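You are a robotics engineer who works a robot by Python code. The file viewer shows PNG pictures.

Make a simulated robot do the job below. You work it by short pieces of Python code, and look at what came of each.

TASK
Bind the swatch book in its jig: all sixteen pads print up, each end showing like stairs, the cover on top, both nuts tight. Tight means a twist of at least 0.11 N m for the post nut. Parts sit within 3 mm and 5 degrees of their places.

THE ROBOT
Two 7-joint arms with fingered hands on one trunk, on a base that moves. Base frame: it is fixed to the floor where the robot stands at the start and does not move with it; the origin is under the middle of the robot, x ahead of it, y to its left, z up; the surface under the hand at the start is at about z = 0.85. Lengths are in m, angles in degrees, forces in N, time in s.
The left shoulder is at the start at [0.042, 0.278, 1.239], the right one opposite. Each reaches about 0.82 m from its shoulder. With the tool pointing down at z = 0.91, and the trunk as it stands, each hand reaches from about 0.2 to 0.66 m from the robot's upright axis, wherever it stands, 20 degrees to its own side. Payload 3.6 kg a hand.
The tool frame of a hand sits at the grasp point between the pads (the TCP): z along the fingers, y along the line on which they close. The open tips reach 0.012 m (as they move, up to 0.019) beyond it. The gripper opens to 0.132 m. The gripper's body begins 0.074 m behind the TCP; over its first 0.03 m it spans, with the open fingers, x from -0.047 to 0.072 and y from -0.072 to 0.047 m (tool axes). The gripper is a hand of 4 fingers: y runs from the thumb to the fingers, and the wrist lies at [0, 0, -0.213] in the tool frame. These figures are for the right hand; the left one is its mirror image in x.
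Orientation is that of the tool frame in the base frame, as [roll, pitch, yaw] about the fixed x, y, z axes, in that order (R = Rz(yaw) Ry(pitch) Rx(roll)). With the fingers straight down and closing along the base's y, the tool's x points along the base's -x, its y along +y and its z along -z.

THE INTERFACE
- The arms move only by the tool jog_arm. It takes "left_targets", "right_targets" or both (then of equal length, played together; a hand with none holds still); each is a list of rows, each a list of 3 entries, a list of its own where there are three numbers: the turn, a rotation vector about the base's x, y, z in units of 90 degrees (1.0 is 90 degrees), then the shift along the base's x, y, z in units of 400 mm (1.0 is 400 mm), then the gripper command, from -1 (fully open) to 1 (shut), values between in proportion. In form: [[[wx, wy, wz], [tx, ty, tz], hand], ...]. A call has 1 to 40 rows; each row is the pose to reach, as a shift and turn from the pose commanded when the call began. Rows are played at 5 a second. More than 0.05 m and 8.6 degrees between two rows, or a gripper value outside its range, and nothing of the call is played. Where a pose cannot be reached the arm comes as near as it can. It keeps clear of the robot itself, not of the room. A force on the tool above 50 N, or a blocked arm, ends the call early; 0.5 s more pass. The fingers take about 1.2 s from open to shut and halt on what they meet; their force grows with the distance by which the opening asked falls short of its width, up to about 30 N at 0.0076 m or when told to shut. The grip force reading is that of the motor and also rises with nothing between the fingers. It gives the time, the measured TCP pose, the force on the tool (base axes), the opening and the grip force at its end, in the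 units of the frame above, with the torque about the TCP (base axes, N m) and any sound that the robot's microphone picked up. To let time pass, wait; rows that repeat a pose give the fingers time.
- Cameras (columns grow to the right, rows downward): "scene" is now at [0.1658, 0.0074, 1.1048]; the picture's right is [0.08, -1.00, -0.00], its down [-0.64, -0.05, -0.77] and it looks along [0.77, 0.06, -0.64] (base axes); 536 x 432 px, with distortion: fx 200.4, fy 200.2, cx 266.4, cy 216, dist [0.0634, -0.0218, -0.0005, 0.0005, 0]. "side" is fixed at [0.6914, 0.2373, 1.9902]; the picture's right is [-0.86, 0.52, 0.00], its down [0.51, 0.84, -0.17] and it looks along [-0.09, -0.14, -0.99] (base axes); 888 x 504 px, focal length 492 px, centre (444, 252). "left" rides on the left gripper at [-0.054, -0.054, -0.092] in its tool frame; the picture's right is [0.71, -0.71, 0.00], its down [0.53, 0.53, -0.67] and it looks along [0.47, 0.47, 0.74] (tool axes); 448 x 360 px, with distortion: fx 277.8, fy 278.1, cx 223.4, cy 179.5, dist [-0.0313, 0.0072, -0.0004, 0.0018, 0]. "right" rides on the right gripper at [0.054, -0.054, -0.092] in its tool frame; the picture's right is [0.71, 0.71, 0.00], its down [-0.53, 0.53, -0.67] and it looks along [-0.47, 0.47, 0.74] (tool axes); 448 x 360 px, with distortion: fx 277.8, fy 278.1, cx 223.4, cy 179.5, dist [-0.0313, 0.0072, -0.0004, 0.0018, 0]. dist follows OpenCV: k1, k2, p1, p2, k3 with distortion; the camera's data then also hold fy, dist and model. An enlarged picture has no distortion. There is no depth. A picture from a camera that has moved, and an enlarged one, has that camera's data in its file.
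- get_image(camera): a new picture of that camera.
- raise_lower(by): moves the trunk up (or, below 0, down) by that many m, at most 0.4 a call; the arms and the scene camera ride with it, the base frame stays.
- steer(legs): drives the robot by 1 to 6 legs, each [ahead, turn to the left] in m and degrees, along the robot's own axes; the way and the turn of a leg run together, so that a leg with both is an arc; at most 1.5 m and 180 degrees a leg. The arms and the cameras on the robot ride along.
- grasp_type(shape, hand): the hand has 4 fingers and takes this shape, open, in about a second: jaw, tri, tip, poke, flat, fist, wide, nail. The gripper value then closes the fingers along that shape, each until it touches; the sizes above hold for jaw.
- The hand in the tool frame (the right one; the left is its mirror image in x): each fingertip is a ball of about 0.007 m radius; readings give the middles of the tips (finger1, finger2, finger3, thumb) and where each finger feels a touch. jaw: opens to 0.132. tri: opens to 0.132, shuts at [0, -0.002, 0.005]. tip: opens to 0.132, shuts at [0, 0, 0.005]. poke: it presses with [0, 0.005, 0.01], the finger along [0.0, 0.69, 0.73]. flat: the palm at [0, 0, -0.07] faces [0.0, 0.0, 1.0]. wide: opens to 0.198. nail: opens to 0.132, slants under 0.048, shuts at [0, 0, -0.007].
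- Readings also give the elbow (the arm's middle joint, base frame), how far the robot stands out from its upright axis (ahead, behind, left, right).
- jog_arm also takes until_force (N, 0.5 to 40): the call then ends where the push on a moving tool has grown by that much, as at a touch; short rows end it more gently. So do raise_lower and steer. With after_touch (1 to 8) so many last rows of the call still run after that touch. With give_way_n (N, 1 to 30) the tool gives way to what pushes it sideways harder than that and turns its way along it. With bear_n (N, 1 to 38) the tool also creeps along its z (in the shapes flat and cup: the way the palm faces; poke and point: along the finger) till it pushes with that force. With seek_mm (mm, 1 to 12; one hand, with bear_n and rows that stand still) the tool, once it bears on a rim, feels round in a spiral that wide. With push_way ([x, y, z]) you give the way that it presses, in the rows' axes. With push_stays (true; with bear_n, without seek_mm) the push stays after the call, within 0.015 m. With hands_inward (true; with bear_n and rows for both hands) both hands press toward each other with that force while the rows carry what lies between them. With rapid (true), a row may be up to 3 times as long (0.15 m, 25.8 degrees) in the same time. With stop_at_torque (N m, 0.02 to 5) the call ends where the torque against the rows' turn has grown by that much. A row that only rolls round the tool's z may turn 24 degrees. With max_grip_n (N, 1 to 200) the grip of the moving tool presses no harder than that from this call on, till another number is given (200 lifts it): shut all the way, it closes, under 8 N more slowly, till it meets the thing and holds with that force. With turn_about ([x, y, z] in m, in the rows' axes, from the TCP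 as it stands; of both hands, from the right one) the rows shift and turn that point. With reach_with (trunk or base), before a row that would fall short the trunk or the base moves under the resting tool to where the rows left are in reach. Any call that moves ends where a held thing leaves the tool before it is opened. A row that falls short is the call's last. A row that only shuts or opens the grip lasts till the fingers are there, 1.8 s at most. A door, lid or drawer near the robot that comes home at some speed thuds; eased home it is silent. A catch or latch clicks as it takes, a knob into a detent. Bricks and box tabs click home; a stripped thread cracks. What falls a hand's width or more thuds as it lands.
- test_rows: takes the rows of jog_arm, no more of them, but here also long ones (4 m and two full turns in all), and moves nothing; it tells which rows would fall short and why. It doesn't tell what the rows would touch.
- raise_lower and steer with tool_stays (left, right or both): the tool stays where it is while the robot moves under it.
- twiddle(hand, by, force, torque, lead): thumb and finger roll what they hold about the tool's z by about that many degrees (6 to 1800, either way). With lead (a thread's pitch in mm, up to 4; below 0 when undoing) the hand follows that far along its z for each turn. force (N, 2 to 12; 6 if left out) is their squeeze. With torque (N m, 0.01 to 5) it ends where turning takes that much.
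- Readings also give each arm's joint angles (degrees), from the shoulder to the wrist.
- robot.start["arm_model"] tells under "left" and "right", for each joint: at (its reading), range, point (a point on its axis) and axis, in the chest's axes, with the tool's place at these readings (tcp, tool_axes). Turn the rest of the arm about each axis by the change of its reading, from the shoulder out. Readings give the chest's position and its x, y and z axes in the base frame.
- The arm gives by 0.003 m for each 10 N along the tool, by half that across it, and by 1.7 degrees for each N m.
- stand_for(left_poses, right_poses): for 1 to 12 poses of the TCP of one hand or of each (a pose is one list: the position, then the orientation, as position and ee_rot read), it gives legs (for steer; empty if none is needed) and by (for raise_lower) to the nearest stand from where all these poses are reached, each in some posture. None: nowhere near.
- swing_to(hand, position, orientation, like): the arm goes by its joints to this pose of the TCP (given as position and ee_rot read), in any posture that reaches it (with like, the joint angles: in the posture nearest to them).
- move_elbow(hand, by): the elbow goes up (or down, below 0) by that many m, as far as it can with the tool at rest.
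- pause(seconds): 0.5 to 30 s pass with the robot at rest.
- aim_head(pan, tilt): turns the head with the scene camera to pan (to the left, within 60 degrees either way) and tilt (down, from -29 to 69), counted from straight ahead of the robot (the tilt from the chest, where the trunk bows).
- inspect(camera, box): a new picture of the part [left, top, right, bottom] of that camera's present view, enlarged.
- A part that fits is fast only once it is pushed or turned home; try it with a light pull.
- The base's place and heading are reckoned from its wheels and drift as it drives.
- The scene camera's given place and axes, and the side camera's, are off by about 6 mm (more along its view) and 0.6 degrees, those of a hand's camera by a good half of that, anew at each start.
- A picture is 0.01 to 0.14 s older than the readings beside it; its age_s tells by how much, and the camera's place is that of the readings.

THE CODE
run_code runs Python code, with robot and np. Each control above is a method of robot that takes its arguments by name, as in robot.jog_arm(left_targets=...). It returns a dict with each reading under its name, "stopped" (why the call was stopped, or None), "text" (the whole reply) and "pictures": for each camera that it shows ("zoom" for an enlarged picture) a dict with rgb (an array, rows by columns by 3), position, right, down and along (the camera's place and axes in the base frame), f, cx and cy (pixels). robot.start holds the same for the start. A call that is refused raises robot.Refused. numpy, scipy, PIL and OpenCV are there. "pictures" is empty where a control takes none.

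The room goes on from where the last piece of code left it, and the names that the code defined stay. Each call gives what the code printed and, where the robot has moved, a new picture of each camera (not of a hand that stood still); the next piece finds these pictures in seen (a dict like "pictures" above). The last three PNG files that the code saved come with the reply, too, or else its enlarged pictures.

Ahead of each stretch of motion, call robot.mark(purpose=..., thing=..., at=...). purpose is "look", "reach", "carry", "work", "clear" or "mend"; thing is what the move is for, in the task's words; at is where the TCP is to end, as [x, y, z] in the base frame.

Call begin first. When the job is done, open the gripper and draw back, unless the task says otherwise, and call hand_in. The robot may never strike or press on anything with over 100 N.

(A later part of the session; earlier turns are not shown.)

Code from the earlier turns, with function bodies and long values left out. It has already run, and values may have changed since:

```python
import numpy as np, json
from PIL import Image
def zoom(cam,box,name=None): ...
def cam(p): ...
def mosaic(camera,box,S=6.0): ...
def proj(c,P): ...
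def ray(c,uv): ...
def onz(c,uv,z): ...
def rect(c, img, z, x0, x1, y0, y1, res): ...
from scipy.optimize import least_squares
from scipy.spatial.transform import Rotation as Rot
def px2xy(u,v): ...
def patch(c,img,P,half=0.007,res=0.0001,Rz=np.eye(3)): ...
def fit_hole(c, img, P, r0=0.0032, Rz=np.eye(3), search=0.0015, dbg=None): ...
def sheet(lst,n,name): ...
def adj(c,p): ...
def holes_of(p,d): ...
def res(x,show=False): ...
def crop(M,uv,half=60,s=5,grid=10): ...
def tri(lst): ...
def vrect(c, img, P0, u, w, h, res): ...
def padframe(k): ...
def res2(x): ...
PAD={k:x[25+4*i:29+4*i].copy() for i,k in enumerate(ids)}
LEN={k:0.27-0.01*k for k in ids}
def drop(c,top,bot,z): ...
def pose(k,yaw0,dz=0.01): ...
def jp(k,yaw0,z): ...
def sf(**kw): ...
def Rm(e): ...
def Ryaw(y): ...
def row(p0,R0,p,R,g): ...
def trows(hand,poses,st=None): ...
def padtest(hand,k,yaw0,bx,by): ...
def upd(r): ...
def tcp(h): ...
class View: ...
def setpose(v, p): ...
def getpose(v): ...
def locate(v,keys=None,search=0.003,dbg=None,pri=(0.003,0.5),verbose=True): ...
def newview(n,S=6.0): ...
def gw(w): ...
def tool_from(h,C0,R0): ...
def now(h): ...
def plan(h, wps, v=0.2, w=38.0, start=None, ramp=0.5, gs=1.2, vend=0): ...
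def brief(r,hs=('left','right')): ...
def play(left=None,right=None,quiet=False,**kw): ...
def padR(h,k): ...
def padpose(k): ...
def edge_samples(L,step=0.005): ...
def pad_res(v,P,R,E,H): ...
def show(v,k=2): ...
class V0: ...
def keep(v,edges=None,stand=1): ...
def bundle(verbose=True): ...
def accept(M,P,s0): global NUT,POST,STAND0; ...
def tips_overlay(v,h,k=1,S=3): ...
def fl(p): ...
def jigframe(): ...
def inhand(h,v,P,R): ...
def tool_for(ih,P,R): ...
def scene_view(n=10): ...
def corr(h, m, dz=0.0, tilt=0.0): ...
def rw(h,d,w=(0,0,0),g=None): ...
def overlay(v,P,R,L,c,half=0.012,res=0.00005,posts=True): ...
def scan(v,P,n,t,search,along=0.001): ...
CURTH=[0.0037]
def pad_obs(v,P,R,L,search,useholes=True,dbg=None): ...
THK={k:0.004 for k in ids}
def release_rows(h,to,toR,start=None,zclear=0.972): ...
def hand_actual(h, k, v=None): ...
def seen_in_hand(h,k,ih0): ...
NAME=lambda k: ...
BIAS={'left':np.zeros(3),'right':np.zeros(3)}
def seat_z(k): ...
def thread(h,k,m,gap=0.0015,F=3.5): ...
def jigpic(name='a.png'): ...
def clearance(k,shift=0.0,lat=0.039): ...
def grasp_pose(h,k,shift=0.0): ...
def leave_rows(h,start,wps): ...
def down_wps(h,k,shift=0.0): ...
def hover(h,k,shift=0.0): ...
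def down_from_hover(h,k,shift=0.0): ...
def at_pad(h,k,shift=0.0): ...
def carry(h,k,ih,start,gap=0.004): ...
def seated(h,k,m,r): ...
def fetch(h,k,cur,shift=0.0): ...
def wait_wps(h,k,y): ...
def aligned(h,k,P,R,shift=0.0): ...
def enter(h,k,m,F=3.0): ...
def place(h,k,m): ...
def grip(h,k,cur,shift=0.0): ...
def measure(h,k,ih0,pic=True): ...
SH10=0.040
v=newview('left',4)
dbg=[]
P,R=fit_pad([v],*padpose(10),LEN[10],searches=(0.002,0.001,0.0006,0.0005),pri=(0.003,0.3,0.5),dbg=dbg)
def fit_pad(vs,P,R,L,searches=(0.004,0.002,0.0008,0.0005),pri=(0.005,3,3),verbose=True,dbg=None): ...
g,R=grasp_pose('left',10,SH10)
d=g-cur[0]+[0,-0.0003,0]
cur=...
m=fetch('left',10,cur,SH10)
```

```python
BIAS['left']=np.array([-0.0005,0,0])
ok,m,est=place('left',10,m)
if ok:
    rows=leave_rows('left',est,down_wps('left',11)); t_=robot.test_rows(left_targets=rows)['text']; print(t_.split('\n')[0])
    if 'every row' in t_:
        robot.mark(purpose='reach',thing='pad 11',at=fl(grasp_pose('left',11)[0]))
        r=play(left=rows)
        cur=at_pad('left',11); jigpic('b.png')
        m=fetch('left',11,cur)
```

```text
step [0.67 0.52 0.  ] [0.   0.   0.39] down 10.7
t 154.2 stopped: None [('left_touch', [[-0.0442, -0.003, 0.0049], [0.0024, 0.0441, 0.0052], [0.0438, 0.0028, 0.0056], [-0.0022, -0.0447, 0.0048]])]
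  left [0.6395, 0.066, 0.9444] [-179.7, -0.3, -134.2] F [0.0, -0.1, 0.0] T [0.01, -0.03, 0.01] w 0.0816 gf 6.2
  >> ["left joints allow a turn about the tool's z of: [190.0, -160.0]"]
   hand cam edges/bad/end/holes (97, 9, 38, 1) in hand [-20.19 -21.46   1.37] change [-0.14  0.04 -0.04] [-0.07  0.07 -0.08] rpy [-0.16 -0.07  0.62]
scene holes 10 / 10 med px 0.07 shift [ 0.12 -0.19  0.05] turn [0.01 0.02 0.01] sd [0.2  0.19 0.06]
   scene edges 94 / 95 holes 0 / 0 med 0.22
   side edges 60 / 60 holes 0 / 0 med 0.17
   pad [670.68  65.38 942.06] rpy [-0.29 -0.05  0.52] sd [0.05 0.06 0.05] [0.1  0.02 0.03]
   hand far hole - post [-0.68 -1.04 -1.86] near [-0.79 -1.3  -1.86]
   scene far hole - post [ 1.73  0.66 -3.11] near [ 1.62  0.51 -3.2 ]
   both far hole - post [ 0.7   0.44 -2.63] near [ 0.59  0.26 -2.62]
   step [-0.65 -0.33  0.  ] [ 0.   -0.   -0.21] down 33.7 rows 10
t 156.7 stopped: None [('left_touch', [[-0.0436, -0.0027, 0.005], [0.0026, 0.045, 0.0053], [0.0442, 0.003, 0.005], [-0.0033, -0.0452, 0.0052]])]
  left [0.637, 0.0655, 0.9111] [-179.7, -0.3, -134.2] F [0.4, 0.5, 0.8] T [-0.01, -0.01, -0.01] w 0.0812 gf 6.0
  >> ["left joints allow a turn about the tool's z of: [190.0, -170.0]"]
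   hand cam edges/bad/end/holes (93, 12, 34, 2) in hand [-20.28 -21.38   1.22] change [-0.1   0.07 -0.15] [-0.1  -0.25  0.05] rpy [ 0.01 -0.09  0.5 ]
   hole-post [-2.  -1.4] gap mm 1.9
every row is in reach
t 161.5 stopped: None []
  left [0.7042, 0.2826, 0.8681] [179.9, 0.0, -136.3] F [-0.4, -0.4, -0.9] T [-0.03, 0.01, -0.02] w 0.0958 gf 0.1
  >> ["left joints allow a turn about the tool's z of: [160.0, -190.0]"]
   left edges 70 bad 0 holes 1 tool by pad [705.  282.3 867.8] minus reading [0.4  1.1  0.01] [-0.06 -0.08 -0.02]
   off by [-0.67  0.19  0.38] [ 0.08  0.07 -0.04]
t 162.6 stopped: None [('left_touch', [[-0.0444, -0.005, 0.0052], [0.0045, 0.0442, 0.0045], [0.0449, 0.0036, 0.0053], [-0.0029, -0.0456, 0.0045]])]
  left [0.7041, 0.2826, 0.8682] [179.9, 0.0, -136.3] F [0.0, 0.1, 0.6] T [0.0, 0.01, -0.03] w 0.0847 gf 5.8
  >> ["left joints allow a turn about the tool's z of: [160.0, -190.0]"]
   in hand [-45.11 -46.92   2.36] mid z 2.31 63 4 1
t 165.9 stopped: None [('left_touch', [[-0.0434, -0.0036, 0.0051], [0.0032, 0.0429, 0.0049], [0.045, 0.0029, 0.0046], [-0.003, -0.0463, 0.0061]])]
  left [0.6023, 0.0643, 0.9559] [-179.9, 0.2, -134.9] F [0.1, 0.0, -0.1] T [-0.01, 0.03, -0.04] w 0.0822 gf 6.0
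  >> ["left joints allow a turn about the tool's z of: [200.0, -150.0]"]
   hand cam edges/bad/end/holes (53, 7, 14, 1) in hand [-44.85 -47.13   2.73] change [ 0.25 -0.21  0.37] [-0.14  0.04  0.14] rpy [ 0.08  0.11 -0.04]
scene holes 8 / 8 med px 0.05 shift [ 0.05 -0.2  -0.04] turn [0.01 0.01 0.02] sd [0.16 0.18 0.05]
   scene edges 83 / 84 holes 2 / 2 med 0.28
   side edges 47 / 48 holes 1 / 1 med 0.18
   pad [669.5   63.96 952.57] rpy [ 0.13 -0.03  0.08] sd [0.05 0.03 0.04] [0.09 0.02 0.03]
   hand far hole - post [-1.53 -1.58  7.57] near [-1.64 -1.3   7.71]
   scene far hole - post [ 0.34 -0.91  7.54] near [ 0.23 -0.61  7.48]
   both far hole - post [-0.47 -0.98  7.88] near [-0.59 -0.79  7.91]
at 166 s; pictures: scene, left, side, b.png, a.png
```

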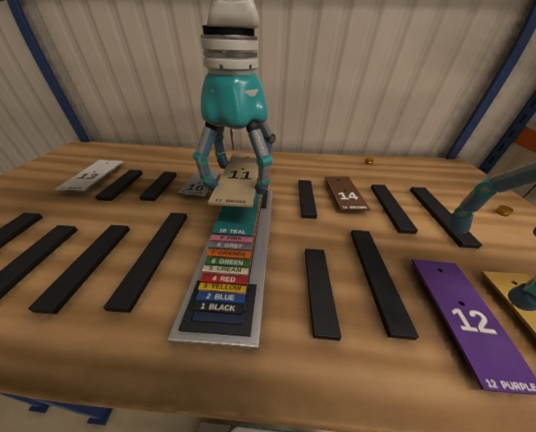

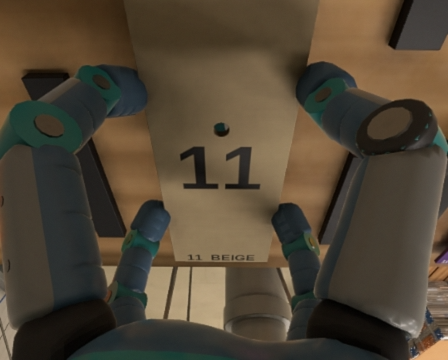

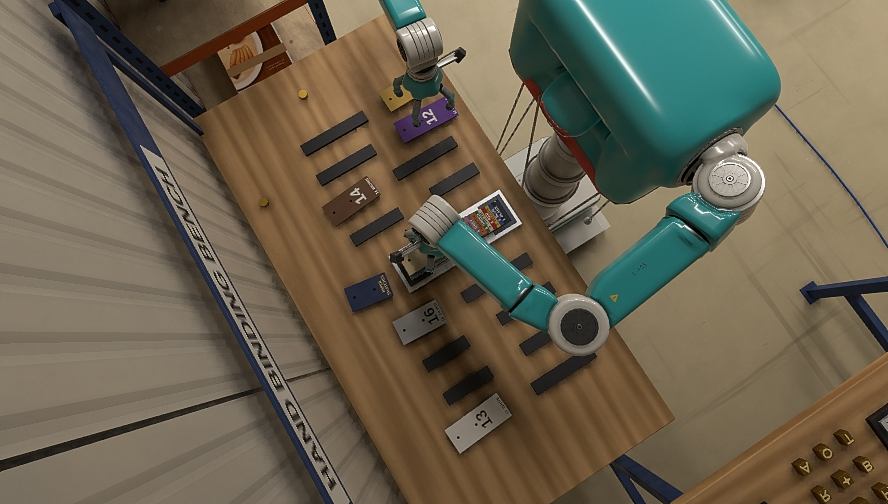

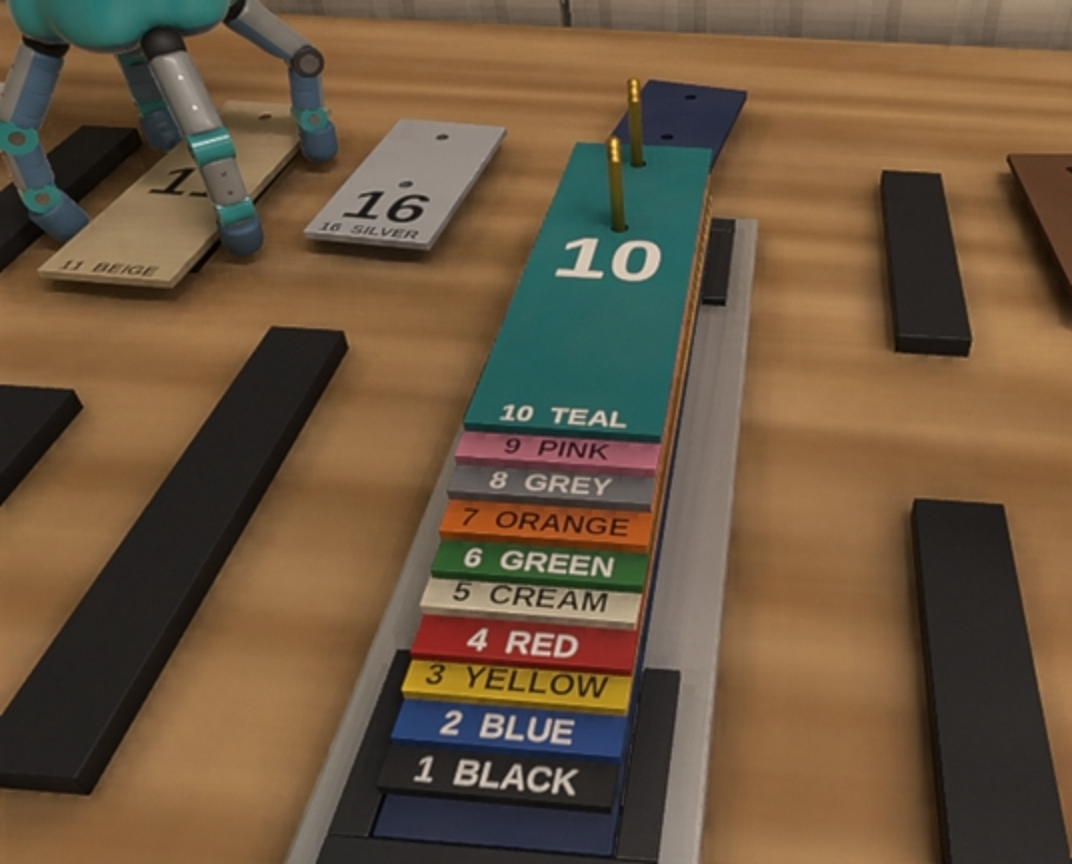

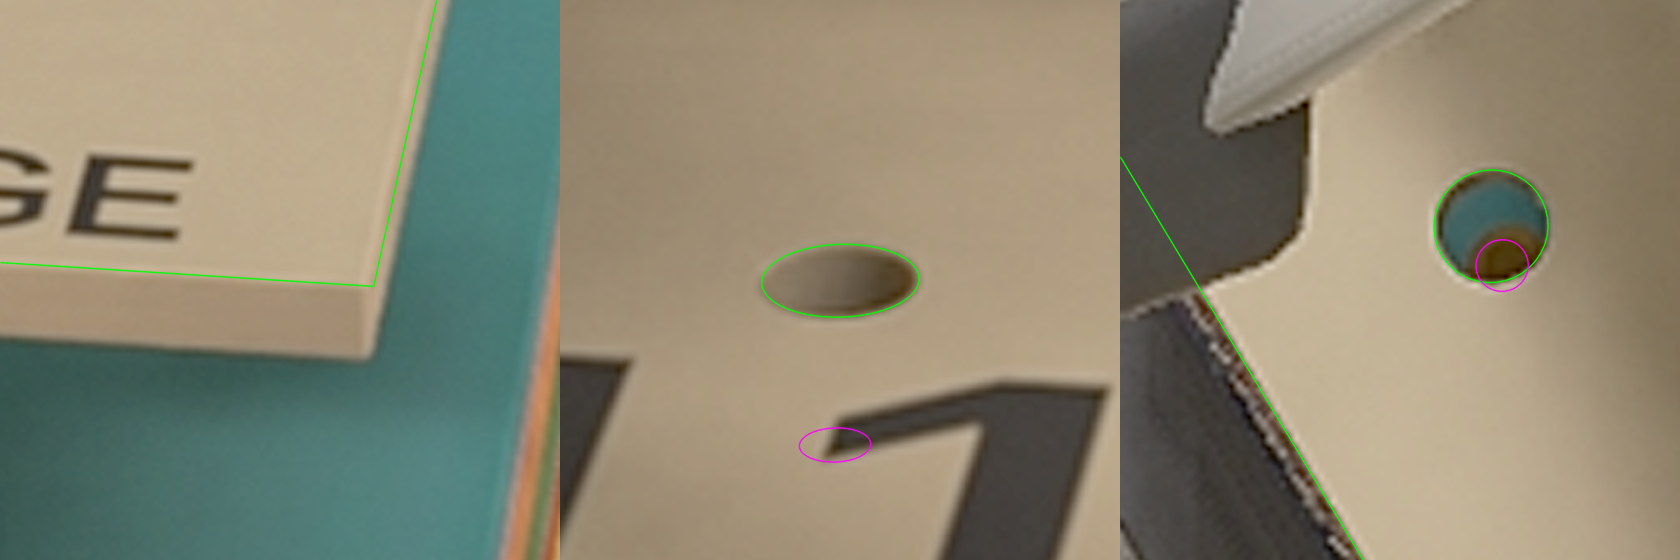

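```python
def swap(h,k,m,nxt_h_wps,o,ko):
    ok,m,est=place(h,k,m)
    if not ok: return None,m,est
    a={o:down_from_hover(o,ko),h:leave_rows(h,est,nxt_h_wps)}
    t_=robot.test_rows(**{x+'_targets':a[x]+[a[x][-1]]*(max(map(len,a.values()))-len(a[x])) for x in a})['text']; print(t_.split('\n')[0])
    if 'every row' not in t_: return None,m,est
    robot.mark(purpose='reach',thing=NAME(ko),at=fl(grasp_pose(o,ko)[0]))
    play(**a); cur=at_pad(o,ko); jigpic('b.png')
    return cur,fetch(o,ko,cur),est
cur,m,est=swap('left',11,m,hover('left',13),'right',12)
```

```text
step [ 0.52  0.72 -0.  ] [ 0.   -0.    0.23] down 10.4
t 167.6 stopped: None [('left_touch', [[-0.043, -0.0034, 0.0053], [0.004, 0.0434, 0.0049], [0.0447, 0.0028, 0.0049], [-0.0027, -0.0459, 0.0049]])]
  left [0.6042, 0.0667, 0.9451] [-179.9, 0.2, -134.3] F [-0.6, 0.4, -0.7] T [-0.02, -0.02, 0.0] w 0.0816 gf 5.9
  >> ["left joints allow a turn about the tool's z of: [200.0, -150.0]"]
   hand cam edges/bad/end/holes (55, 6, 14, 1) in hand [-44.83 -47.04   2.29] change [ 0.02  0.09 -0.44] [ 0.16  0.03 -0.01] rpy [-0.05  0.19  0.43]
scene holes 7 / 7 med px 0.06 shift [ 0.14 -0.15 -0.03] turn [0.01 0.02 0.01] sd [0.21 0.2  0.07]
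   scene edges 83 / 84 holes 1 / 1 med 0.25
   side edges 49 / 53 holes 1 / 1 med 0.25
   pad [670.45  65.27 942.87] rpy [-0.05 -0.07  0.48] sd [0.05 0.04 0.04] [0.1  0.02 0.03]
   hand far hole - post [-0.87 -0.53 -1.26] near [-0.98 -0.63 -1.04]
   scene far hole - post [ 1.2   0.35 -2.13] near [ 1.09  0.31 -2.23]
   both far hole - post [ 0.47  0.33 -1.82] near [ 0.36  0.18 -1.82]
   step [-0.42 -0.13 -0.  ] [-0.    0.   -0.17] down 30.5 rows 9
t 169.9 stopped: None [('left_touch', [[-0.0431, -0.0035, 0.005], [0.0031, 0.0422, 0.0052], [0.0446, 0.0031, 0.005], [-0.0033, -0.0464, 0.0056]])]
  left [0.6025, 0.0656, 0.9156] [180.0, 0.0, -135.1] F [0.0, -0.9, 0.0] T [-0.03, 0.03, -0.01] w 0.0816 gf 5.9
  >> ["left joints allow a turn about the tool's z of: [200.0, -160.0]"]
   hand cam edges/bad/end/holes (59, 5, 13, 0) in hand [-44.02 -44.35  -2.37] change [ 0.81  2.69 -4.66] [ 0.36 -0.79 -0.19] rpy [ 0.23 -0.7   0.13]
   hole-post [-5.2 -0.1] gap mm 5.4
at 170 s; pictures: scene, left, side, a.png
```

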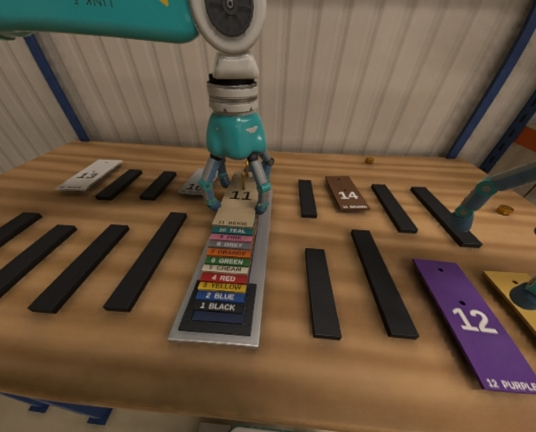

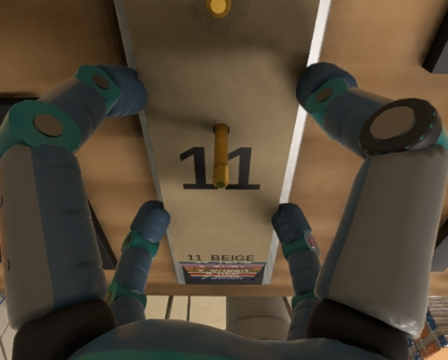

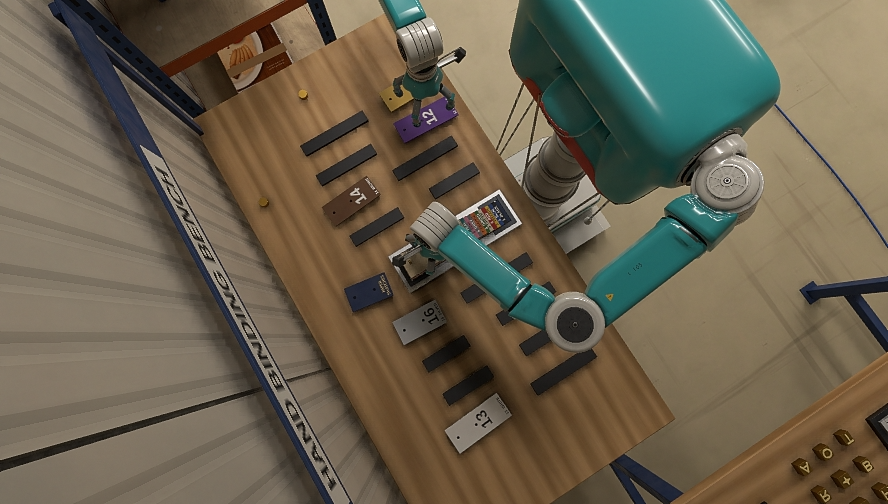

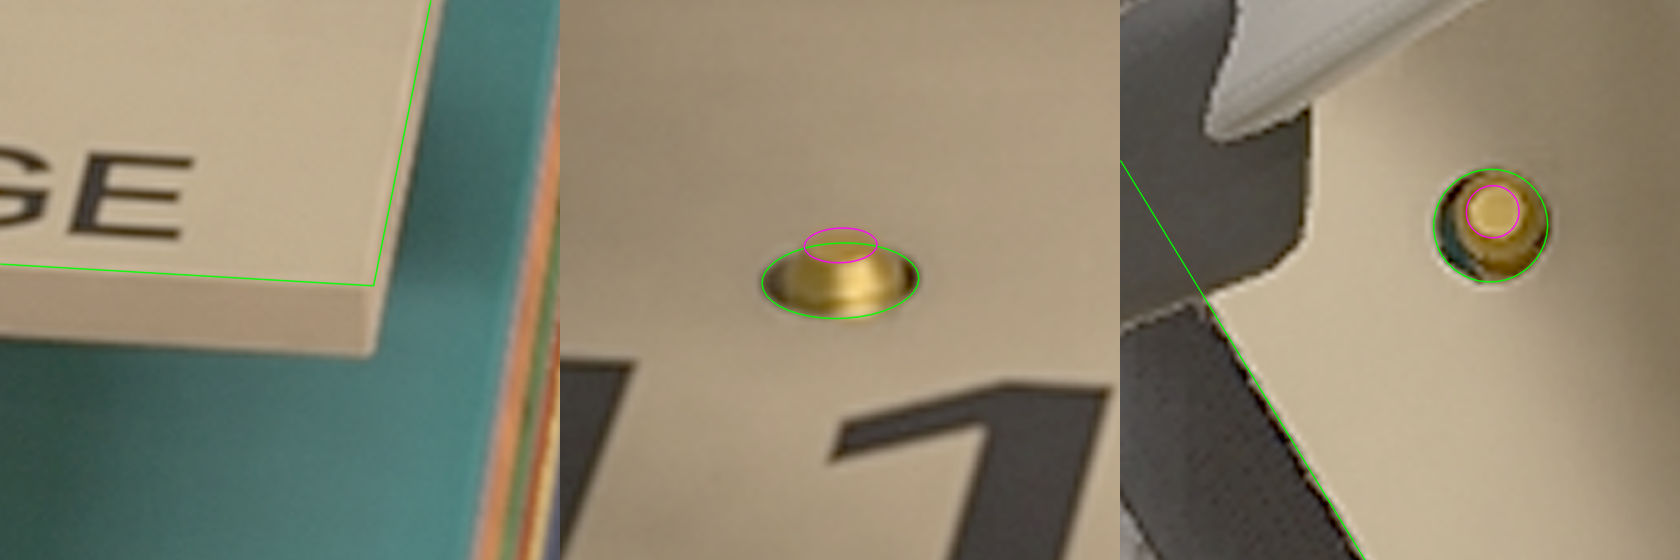

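```python
def seated(h,k,m,r):
    T_=r.get(h+'_touch',[]); ok=r['stopped'] is None and len(T_)==4 and all(t is not None and 0.003<t[2]<0.0085 for t in T_)
    gap=now(h)[0][2]-m['ih'][0][2]-seat_z(k); print('   gap mm',round(gap*1e3,1),ok)
    return ok and gap<0.0045
def swap2(h,est,nxt_h_wps,o,ko,orows=None):
    a={o:orows or down_from_hover(o,ko),h:leave_rows(h,est,nxt_h_wps)}
    t_=robot.test_rows(**{x+'_targets':a[x]+[a[x][-1]]*(max(map(len,a.values()))-len(a[x])) for x in a})['text']; print(t_.split('\n')[0])
    if 'every row' not in t_: return None,None
    robot.mark(purpose='reach',thing=NAME(ko),at=fl(grasp_pose(o,ko)[0]))
    play(**a); cur=at_pad(o,ko); jigpic('b.png')
    return cur,fetch(o,ko,cur)
cur,m=swap2('left',est,hover('left',13),'right',12)
```

```text
right edges 60 bad 0 holes 2 tool by pad [ 456.  -228.1  967.2] minus reading [ 0.25 -0.08  0.8 ] [-0.01  0.14  0.05]
every row is in reach
t 173.9 stopped: None []
  left [0.7203, 0.4385, 0.9674] [-179.9, -0.2, -131.5] F [0.3, 0.0, -0.1] T [0.03, 0.02, 0.02] w 0.0956 gf 0.2
  right [0.4549, -0.2279, 0.8662] [-180.0, -0.2, 132.7] F [-0.7, -0.1, 0.1] T [0.03, -0.02, 0.02] w 0.098 gf 0.0
  >> ["left joints allow a turn about the tool's z of: [140.0, -200.0]", "right joints allow a turn about the tool's z of: [160.0, -220.0]"]
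   right edges 66 bad 0 holes 2 tool by pad [ 455.1 -229.3  866.7] minus reading [ 1.65 -0.28 -0.11] [0.01 0.03 0.  ]
   off by [-0.54 -1.   -0.71] [ 0.02  0.14 -0.11]
t 175.4 stopped: None [('right_touch', [[0.0428, -0.0029, 0.0053], [-0.0029, 0.043, 0.0049], [-0.0449, 0.0028, 0.0056], [0.0029, -0.0464, 0.0043]])]
  right [0.4539, -0.2275, 0.866] [-179.9, -0.2, 132.8] F [0.7, -0.3, 0.2] T [0.03, 0.01, 0.03] w 0.083 gf 5.9
  >> ["right joints allow a turn about the tool's z of: [150.0, -220.0]"]
   in hand [-42.11  41.73   1.32] mid z 1.52 57 3 2
t 179.0 stopped: None [('right_touch', [[0.0423, -0.0025, 0.0056], [-0.0033, 0.0441, 0.0047], [-0.0451, 0.0034, 0.0052], [0.0033, -0.0455, 0.0053]])]
  right [0.6107, 0.0674, 0.9539] [-179.6, 0.2, 134.8] F [0.0, -0.8, -0.5] T [-0.02, -0.01, 0.01] w 0.082 gf 6.1
  >> ["right joints allow a turn about the tool's z of: [150.0, -190.0]"]
   hand cam edges/bad/end/holes (57, 1, 13, 1) in hand [-42.28  41.99   1.18] change [-0.17  0.26 -0.14] [-0.23 -0.08 -0.08] rpy [-0.13 -0.35  0.6 ]
scene holes 6 / 6 med px 0.06 shift [ 0.11 -0.08 -0.  ] turn [0.   0.02 0.  ] sd [0.19 0.2  0.05]
   scene edges 82 / 82 holes 2 / 2 med 0.25
   side edges 65 / 68 holes 0 / 0 med 0.13
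   pad [670.48  66.58 952.44] rpy [-0.27 -0.16  0.46] sd [0.05 0.04 0.04] [0.09 0.02 0.03]
   hand far hole - post [0.71 1.92 8.9 ] near [0.6  1.68 8.66]
   scene far hole - post [1.51 1.81 7.33] near [1.4  1.75 7.14]
   both far hole - post [0.5  1.63 7.75] near [0.39 1.5  7.67]
at 179 s; pictures: scene, right, left, side, b.png, a.png
```

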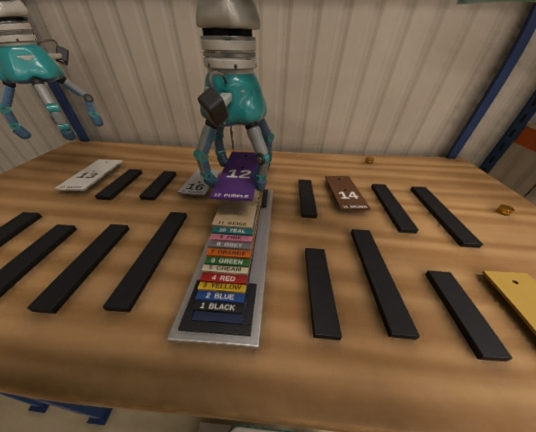

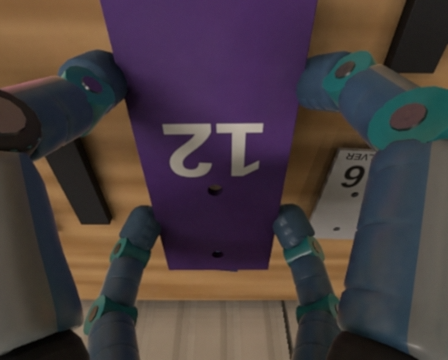

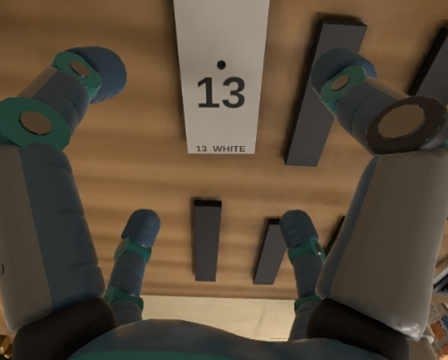

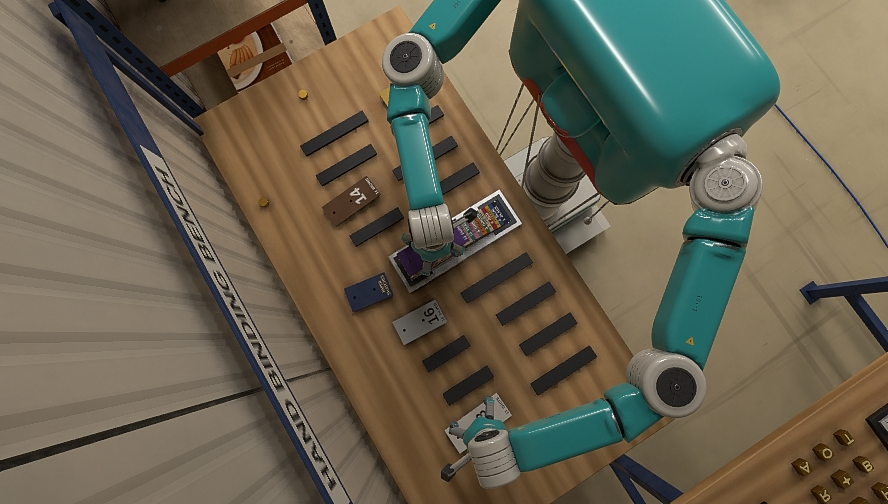

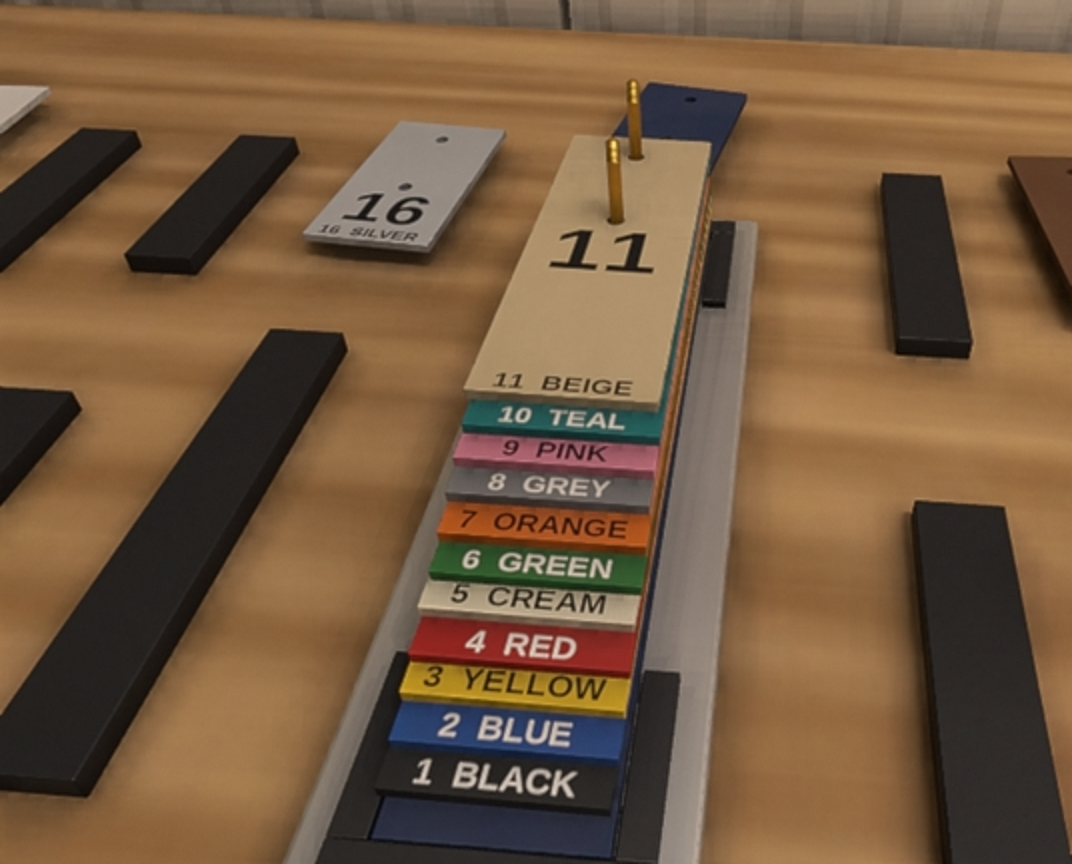

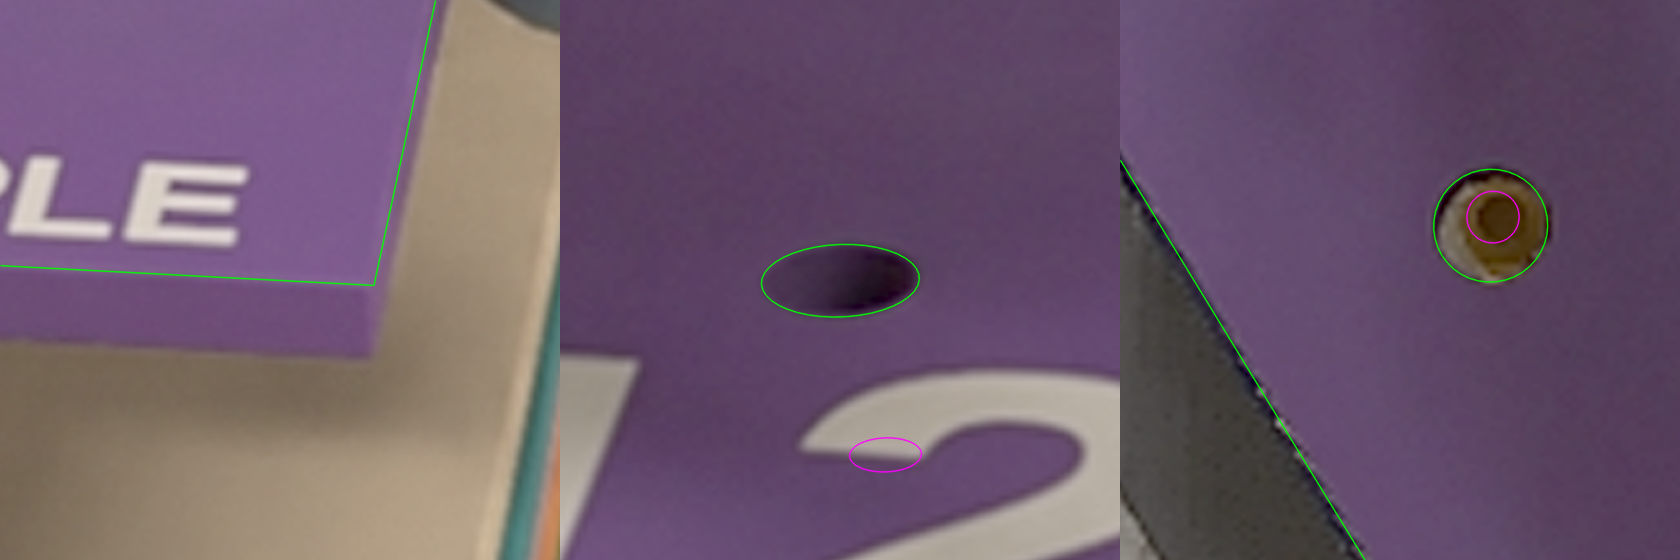

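```python
ok,m,est=place('right',12,m)
if ok: cur,m=swap2('right',est,hover('right',14),'left',13)
```

```text
step [-0.45 -1.47  0.  ] [-0.    0.   -0.16] down 10.3
t 180.7 stopped: None [('right_touch', [[0.0431, -0.0032, 0.005], [-0.0021, 0.0427, 0.0049], [-0.0453, 0.0032, 0.0047], [0.0035, -0.0458, 0.0049]])]
  right [0.6103, 0.0656, 0.9444] [-179.6, 0.2, 134.8] F [0.6, 0.7, -1.1] T [0.0, -0.04, -0.02] w 0.0816 gf 6.1
  >> ["right joints allow a turn about the tool's z of: [150.0, -190.0]"]
   hand cam edges/bad/end/holes (59, 0, 14, 0) in hand [-42.47  42.04   1.36] change [-0.19  0.05  0.18] [ 0.34 -0.26  0.03] rpy [-0.54 -0.24  0.52]
scene holes 6 / 6 med px 0.07 shift [ 0.09 -0.06  0.01] turn [0.01 0.02 0.01] sd [0.19 0.21 0.05]
   scene edges 79 / 80 holes 0 / 0 med 0.26
   side edges 52 / 54 holes 0 / 0 med 0.24
   pad [671.37  65.46 941.94] rpy [-0.57 -0.41  0.23] sd [0.06 0.06 0.06] [0.1  0.03 0.04]
   hand far hole - post [-0.41  0.55 -2.51] near [-0.52  0.36 -2.66]
   scene far hole - post [ 0.73  0.44 -2.48] near [ 0.62  0.42 -2.68]
   both far hole - post [ 1.4   0.52 -2.75] near [ 1.29  0.58 -3.04]
CHECK entry
at 181 s; pictures: scene, right, side, a.png
```

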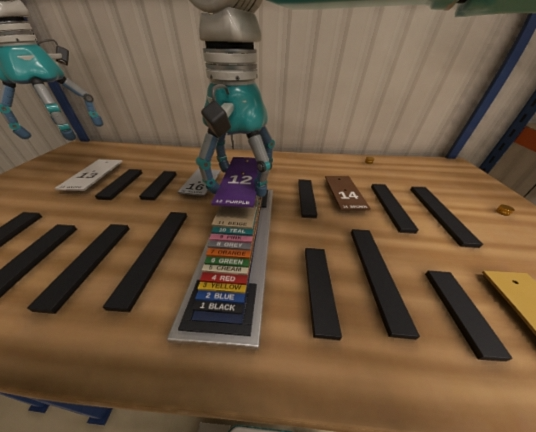

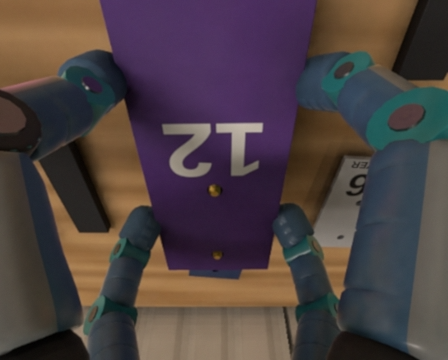

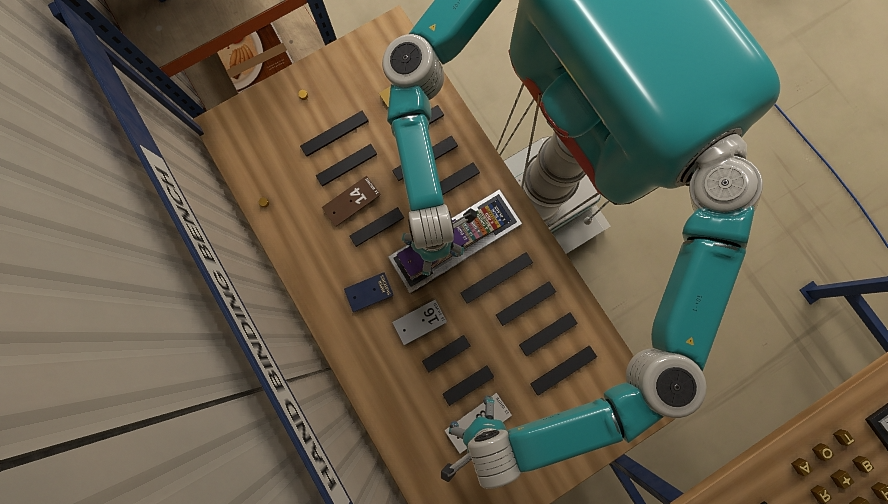

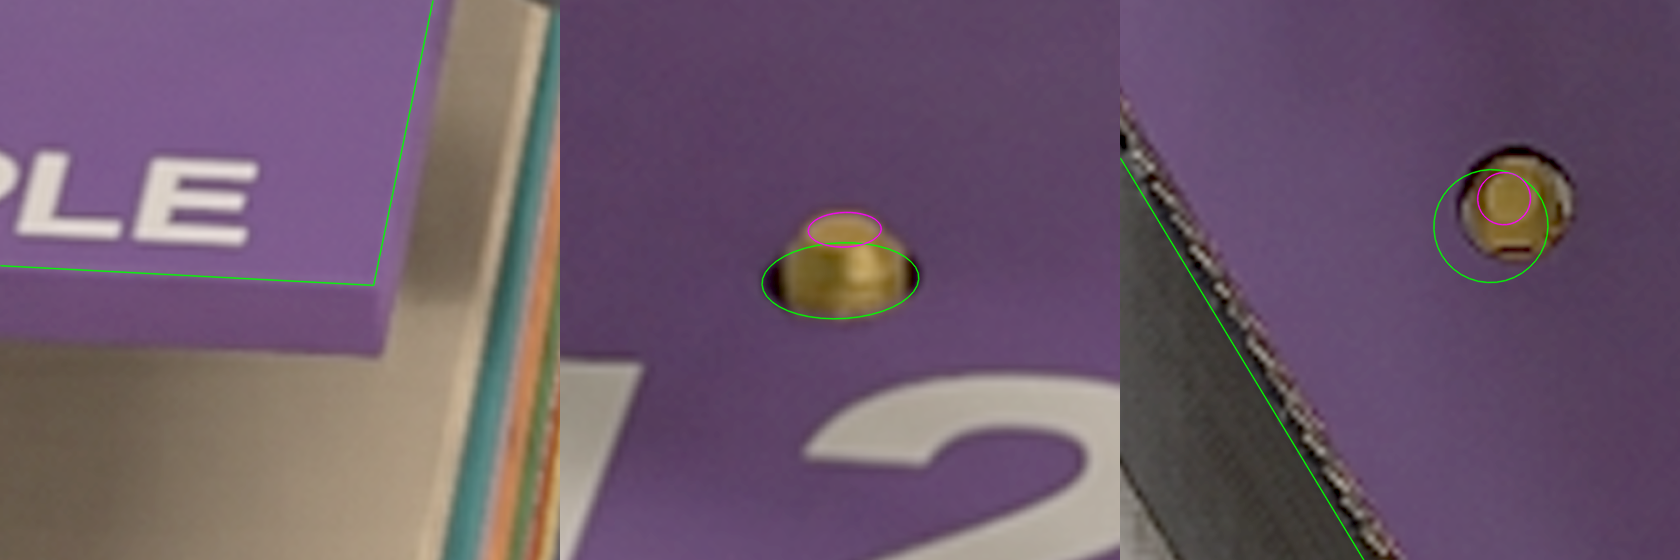

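```python
def measure(h,k,ih0,pic=True):
    ih,Ph,Rh,vh=seen_in_hand(h,k,ih0)
    vs=scene_view(); Ps,Rs=fit_pad([vs],Ph,Rh,LEN[k],searches=(0.003,0.0015,0.0008,0.0005),pri=(0.003,0.2,0.3),verbose=False)
    Ps=Ps+[-0.00085,-0.00013,0.00036]
    vd=newview('side'); P2,R2=fit_pad([vs,vd],Ps,Rs,LEN[k],searches=(0.00075,0.0005),pri=(0.0005,0.2,0.3))
    for nm,P_,R_ in(('hand',Ph,Rh),('scene',Ps,Rs),('both',P2,R2)):
        print('  ',nm,'far hole - post',((P_-POST['far'])*1e3).round(2),'near',((P_-0.048*R_[:,0]-POST['near'])*1e3).round(2))
    if pic: sheet([overlay(vs,P2,R2,LEN[k],c) for c in([0.016-LEN[k],-0.025,0],[-0.048,0,0])]+[overlay(vd,P2,R2,LEN[k],[0.006,0,0],half=0.016)],3,'a.png')
    return dict(ih=ih,Ph=Ph,Rh=Rh,P=P2,R=R2,vh=vh,vs=vs)
m=measure('right',12,m['ih'])
if np.abs((m['P']-POST['far'])[:2]).max()<0.0008:
    r,est=thread('right',12,m); est=(est[0],now('right')[1])
    if seated('right',12,m,r): cur,m=swap2('right',est,hover('right',14),'left',13)
```

```text
hand cam edges/bad/end/holes (59, 2, 14, 0) in hand [-42.47  42.04   1.37] change [-0.01  0.    0.  ] [0. 0. 0.] rpy [-0.54 -0.23  0.52]
scene holes 6 / 6 med px 0.06 shift [ 0.09 -0.06  0.01] turn [0.01 0.02 0.01] sd [0.19 0.21 0.05]
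   scene edges 79 / 79 holes 0 / 0 med 0.27
   side edges 61 / 63 holes 0 / 0 med 0.18
   pad [669.68  65.22 942.59] rpy [-0.47 -0.14  0.44] sd [0.05 0.05 0.06] [0.11 0.03 0.04]
   hand far hole - post [-0.41  0.54 -2.52] near [-0.52  0.36 -2.66]
   scene far hole - post [ 0.04  0.36 -2.25] near [-0.08  0.33 -2.45]
   both far hole - post [-0.29  0.27 -2.1 ] near [-0.4   0.16 -2.16]
   step [ 0.35 -0.13  0.  ] [-0.   -0.   -0.14] down 26.2 rows 8
t 181.9 stopped: stopped in row 3 (right hand): the force on the tool changed by as much as was asked; the commanded pose now lies on the row's line, as far along as the tool got [('right_touch', [[0.0431, -0.0028, 0.0047], [-0.0028, 0.0431, 0.0013], [-0.0451, 0.0034, 0.002], [0.0038, -0.0458, 0.0047]])]
  right [0.6107, 0.0658, 0.9408] [-179.6, 0.2, 134.8] F [0.2, 0.4, 1.0] T [0.0, 0.03, 0.03] w 0.081 gf 6.0
  >> ["right joints allow a turn about the tool's z of: [150.0, -190.0]", "stopped in row 3 (right hand): the force on the tool changed by as much as was asked; the commanded pose now lies on the row's line, as far along as the tool got"]
   gap mm 25.8 False
at 182 s; pictures: scene, side, a.png
```

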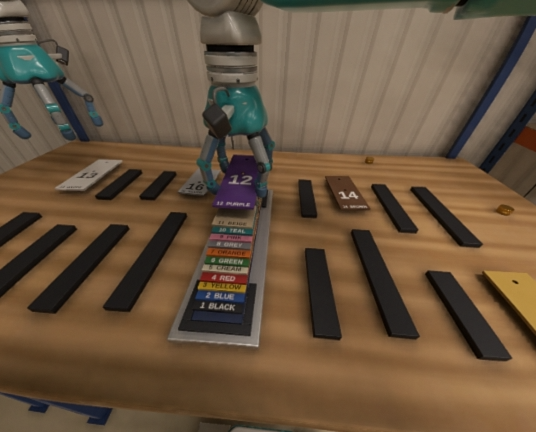

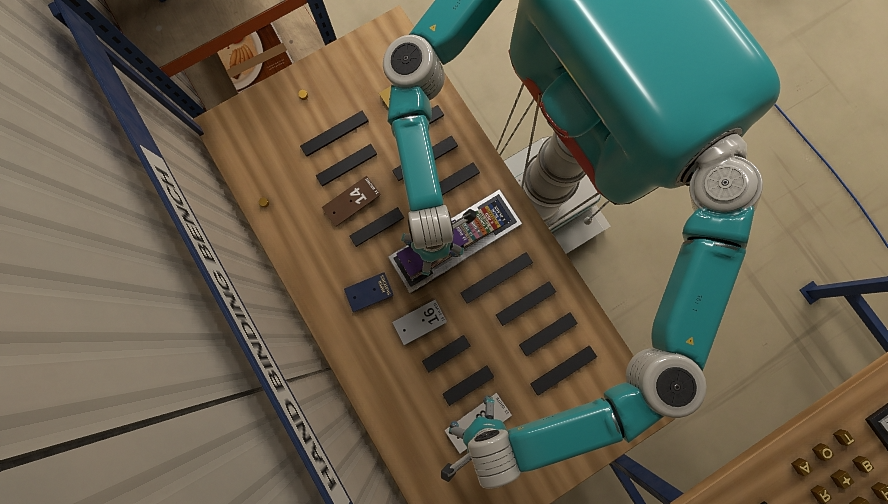

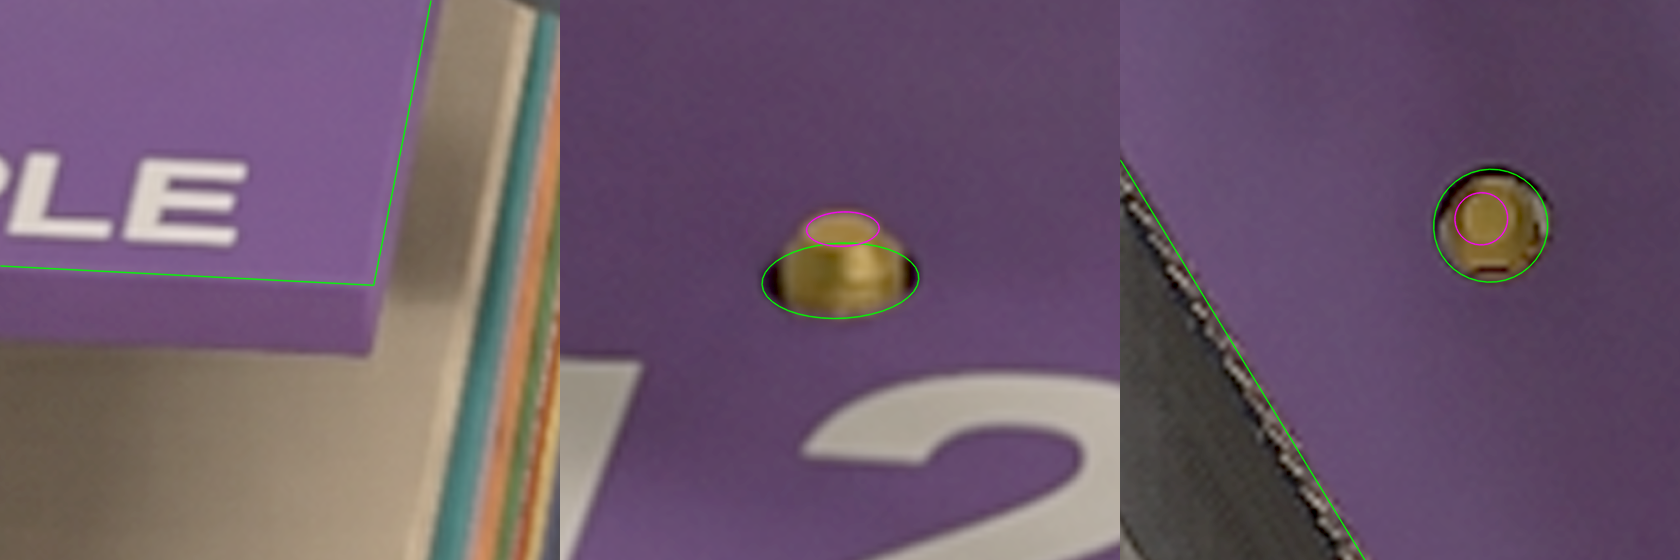

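```python
def measure_tilted(h,k,ih0,pitches=(0,-2,-4,-6)):
    CURTH[0]=THK[k]; vh=newview(h,4); p,Rt=tool_from(h,vh.C0,vh.R0); best=None
    P0=p+Rt.apply(ih0[0]); R0=(Rt*ih0[1]).as_matrix(); piv=p-0.034*R0[:,0]
    for a in pitches:
        Q=Rot.from_rotvec(np.radians(a)*R0[:,1]).as_matrix()
        Ph,Rh=fit_pad([vh],piv+Q@(P0-piv),Q@R0,LEN[k],searches=(0.003,0.002,0.0008,0.0005),pri=(0.004,1.5,1.5),verbose=False)
        ends=int(sum(abs(e[1][0])<0.5 for e in vh.last[0])); sc=len(vh.last[0])+ends+10*len(vh.last[1])
        print(a,sc,(Ph*1e3).round(1),Rot.from_matrix(Rh).as_euler('xyz',degrees=True).round(2))
        if best is None or sc>best[0]: best=(sc,Ph,Rh)
    return inhand(h,vh,best[1],best[2])
iht=measure_tilted('right',12,m['ih'])
m2=measure('right',12,iht)
vh=m2['vh']; sheet([overlay(vh,m2['Ph'],m2['Rh'],LEN[12],c,half=0.008,posts=False) for c in([0,0,0],[-0.048,0,0])],2,'b.png')
```

```text
0 48 [660.9  64.6 945.3] [ 1.27 -3.46  0.45]
-2 82 [670.9  64.8 945.8] [-0.1  -3.46  0.44]
-4 82 [670.9  64.8 945.8] [-0.1  -3.46  0.44]
-6 57 [679.7  64.5 946.6] [ 2.69 -3.45  0.44]
   hand cam edges/bad/end/holes (59, 1, 13, 1) in hand [-42.38  41.78  -4.03] change [-0.    0.01  0.01] [-0.01  0.   -0.  ] rpy [-0.09 -3.46  0.44]
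scene holes 5 / 5 med px 0.04 shift [ 0.11 -0.08 -0.03] turn [-0.    0.02  0.  ] sd [0.2  0.22 0.06]
   scene edges 83 / 83 holes 1 / 1 med 0.26
   side edges 64 / 65 holes 0 / 0 med 0.13
   pad [670.31  64.87 945.79] rpy [-0.19 -3.44  0.43] sd [0.05 0.04 0.04] [0.11 0.02 0.04]
   hand far hole - post [ 0.89 -0.1   1.08] near [ 0.87 -0.21 -1.76]
   scene far hole - post [0.66 0.01 0.93] near [ 0.64 -0.01 -2.04]
   both far hole - post [ 0.33 -0.07  1.1 ] near [ 0.31 -0.18 -1.73]
at 182 s; pictures: a.png, b.png
```

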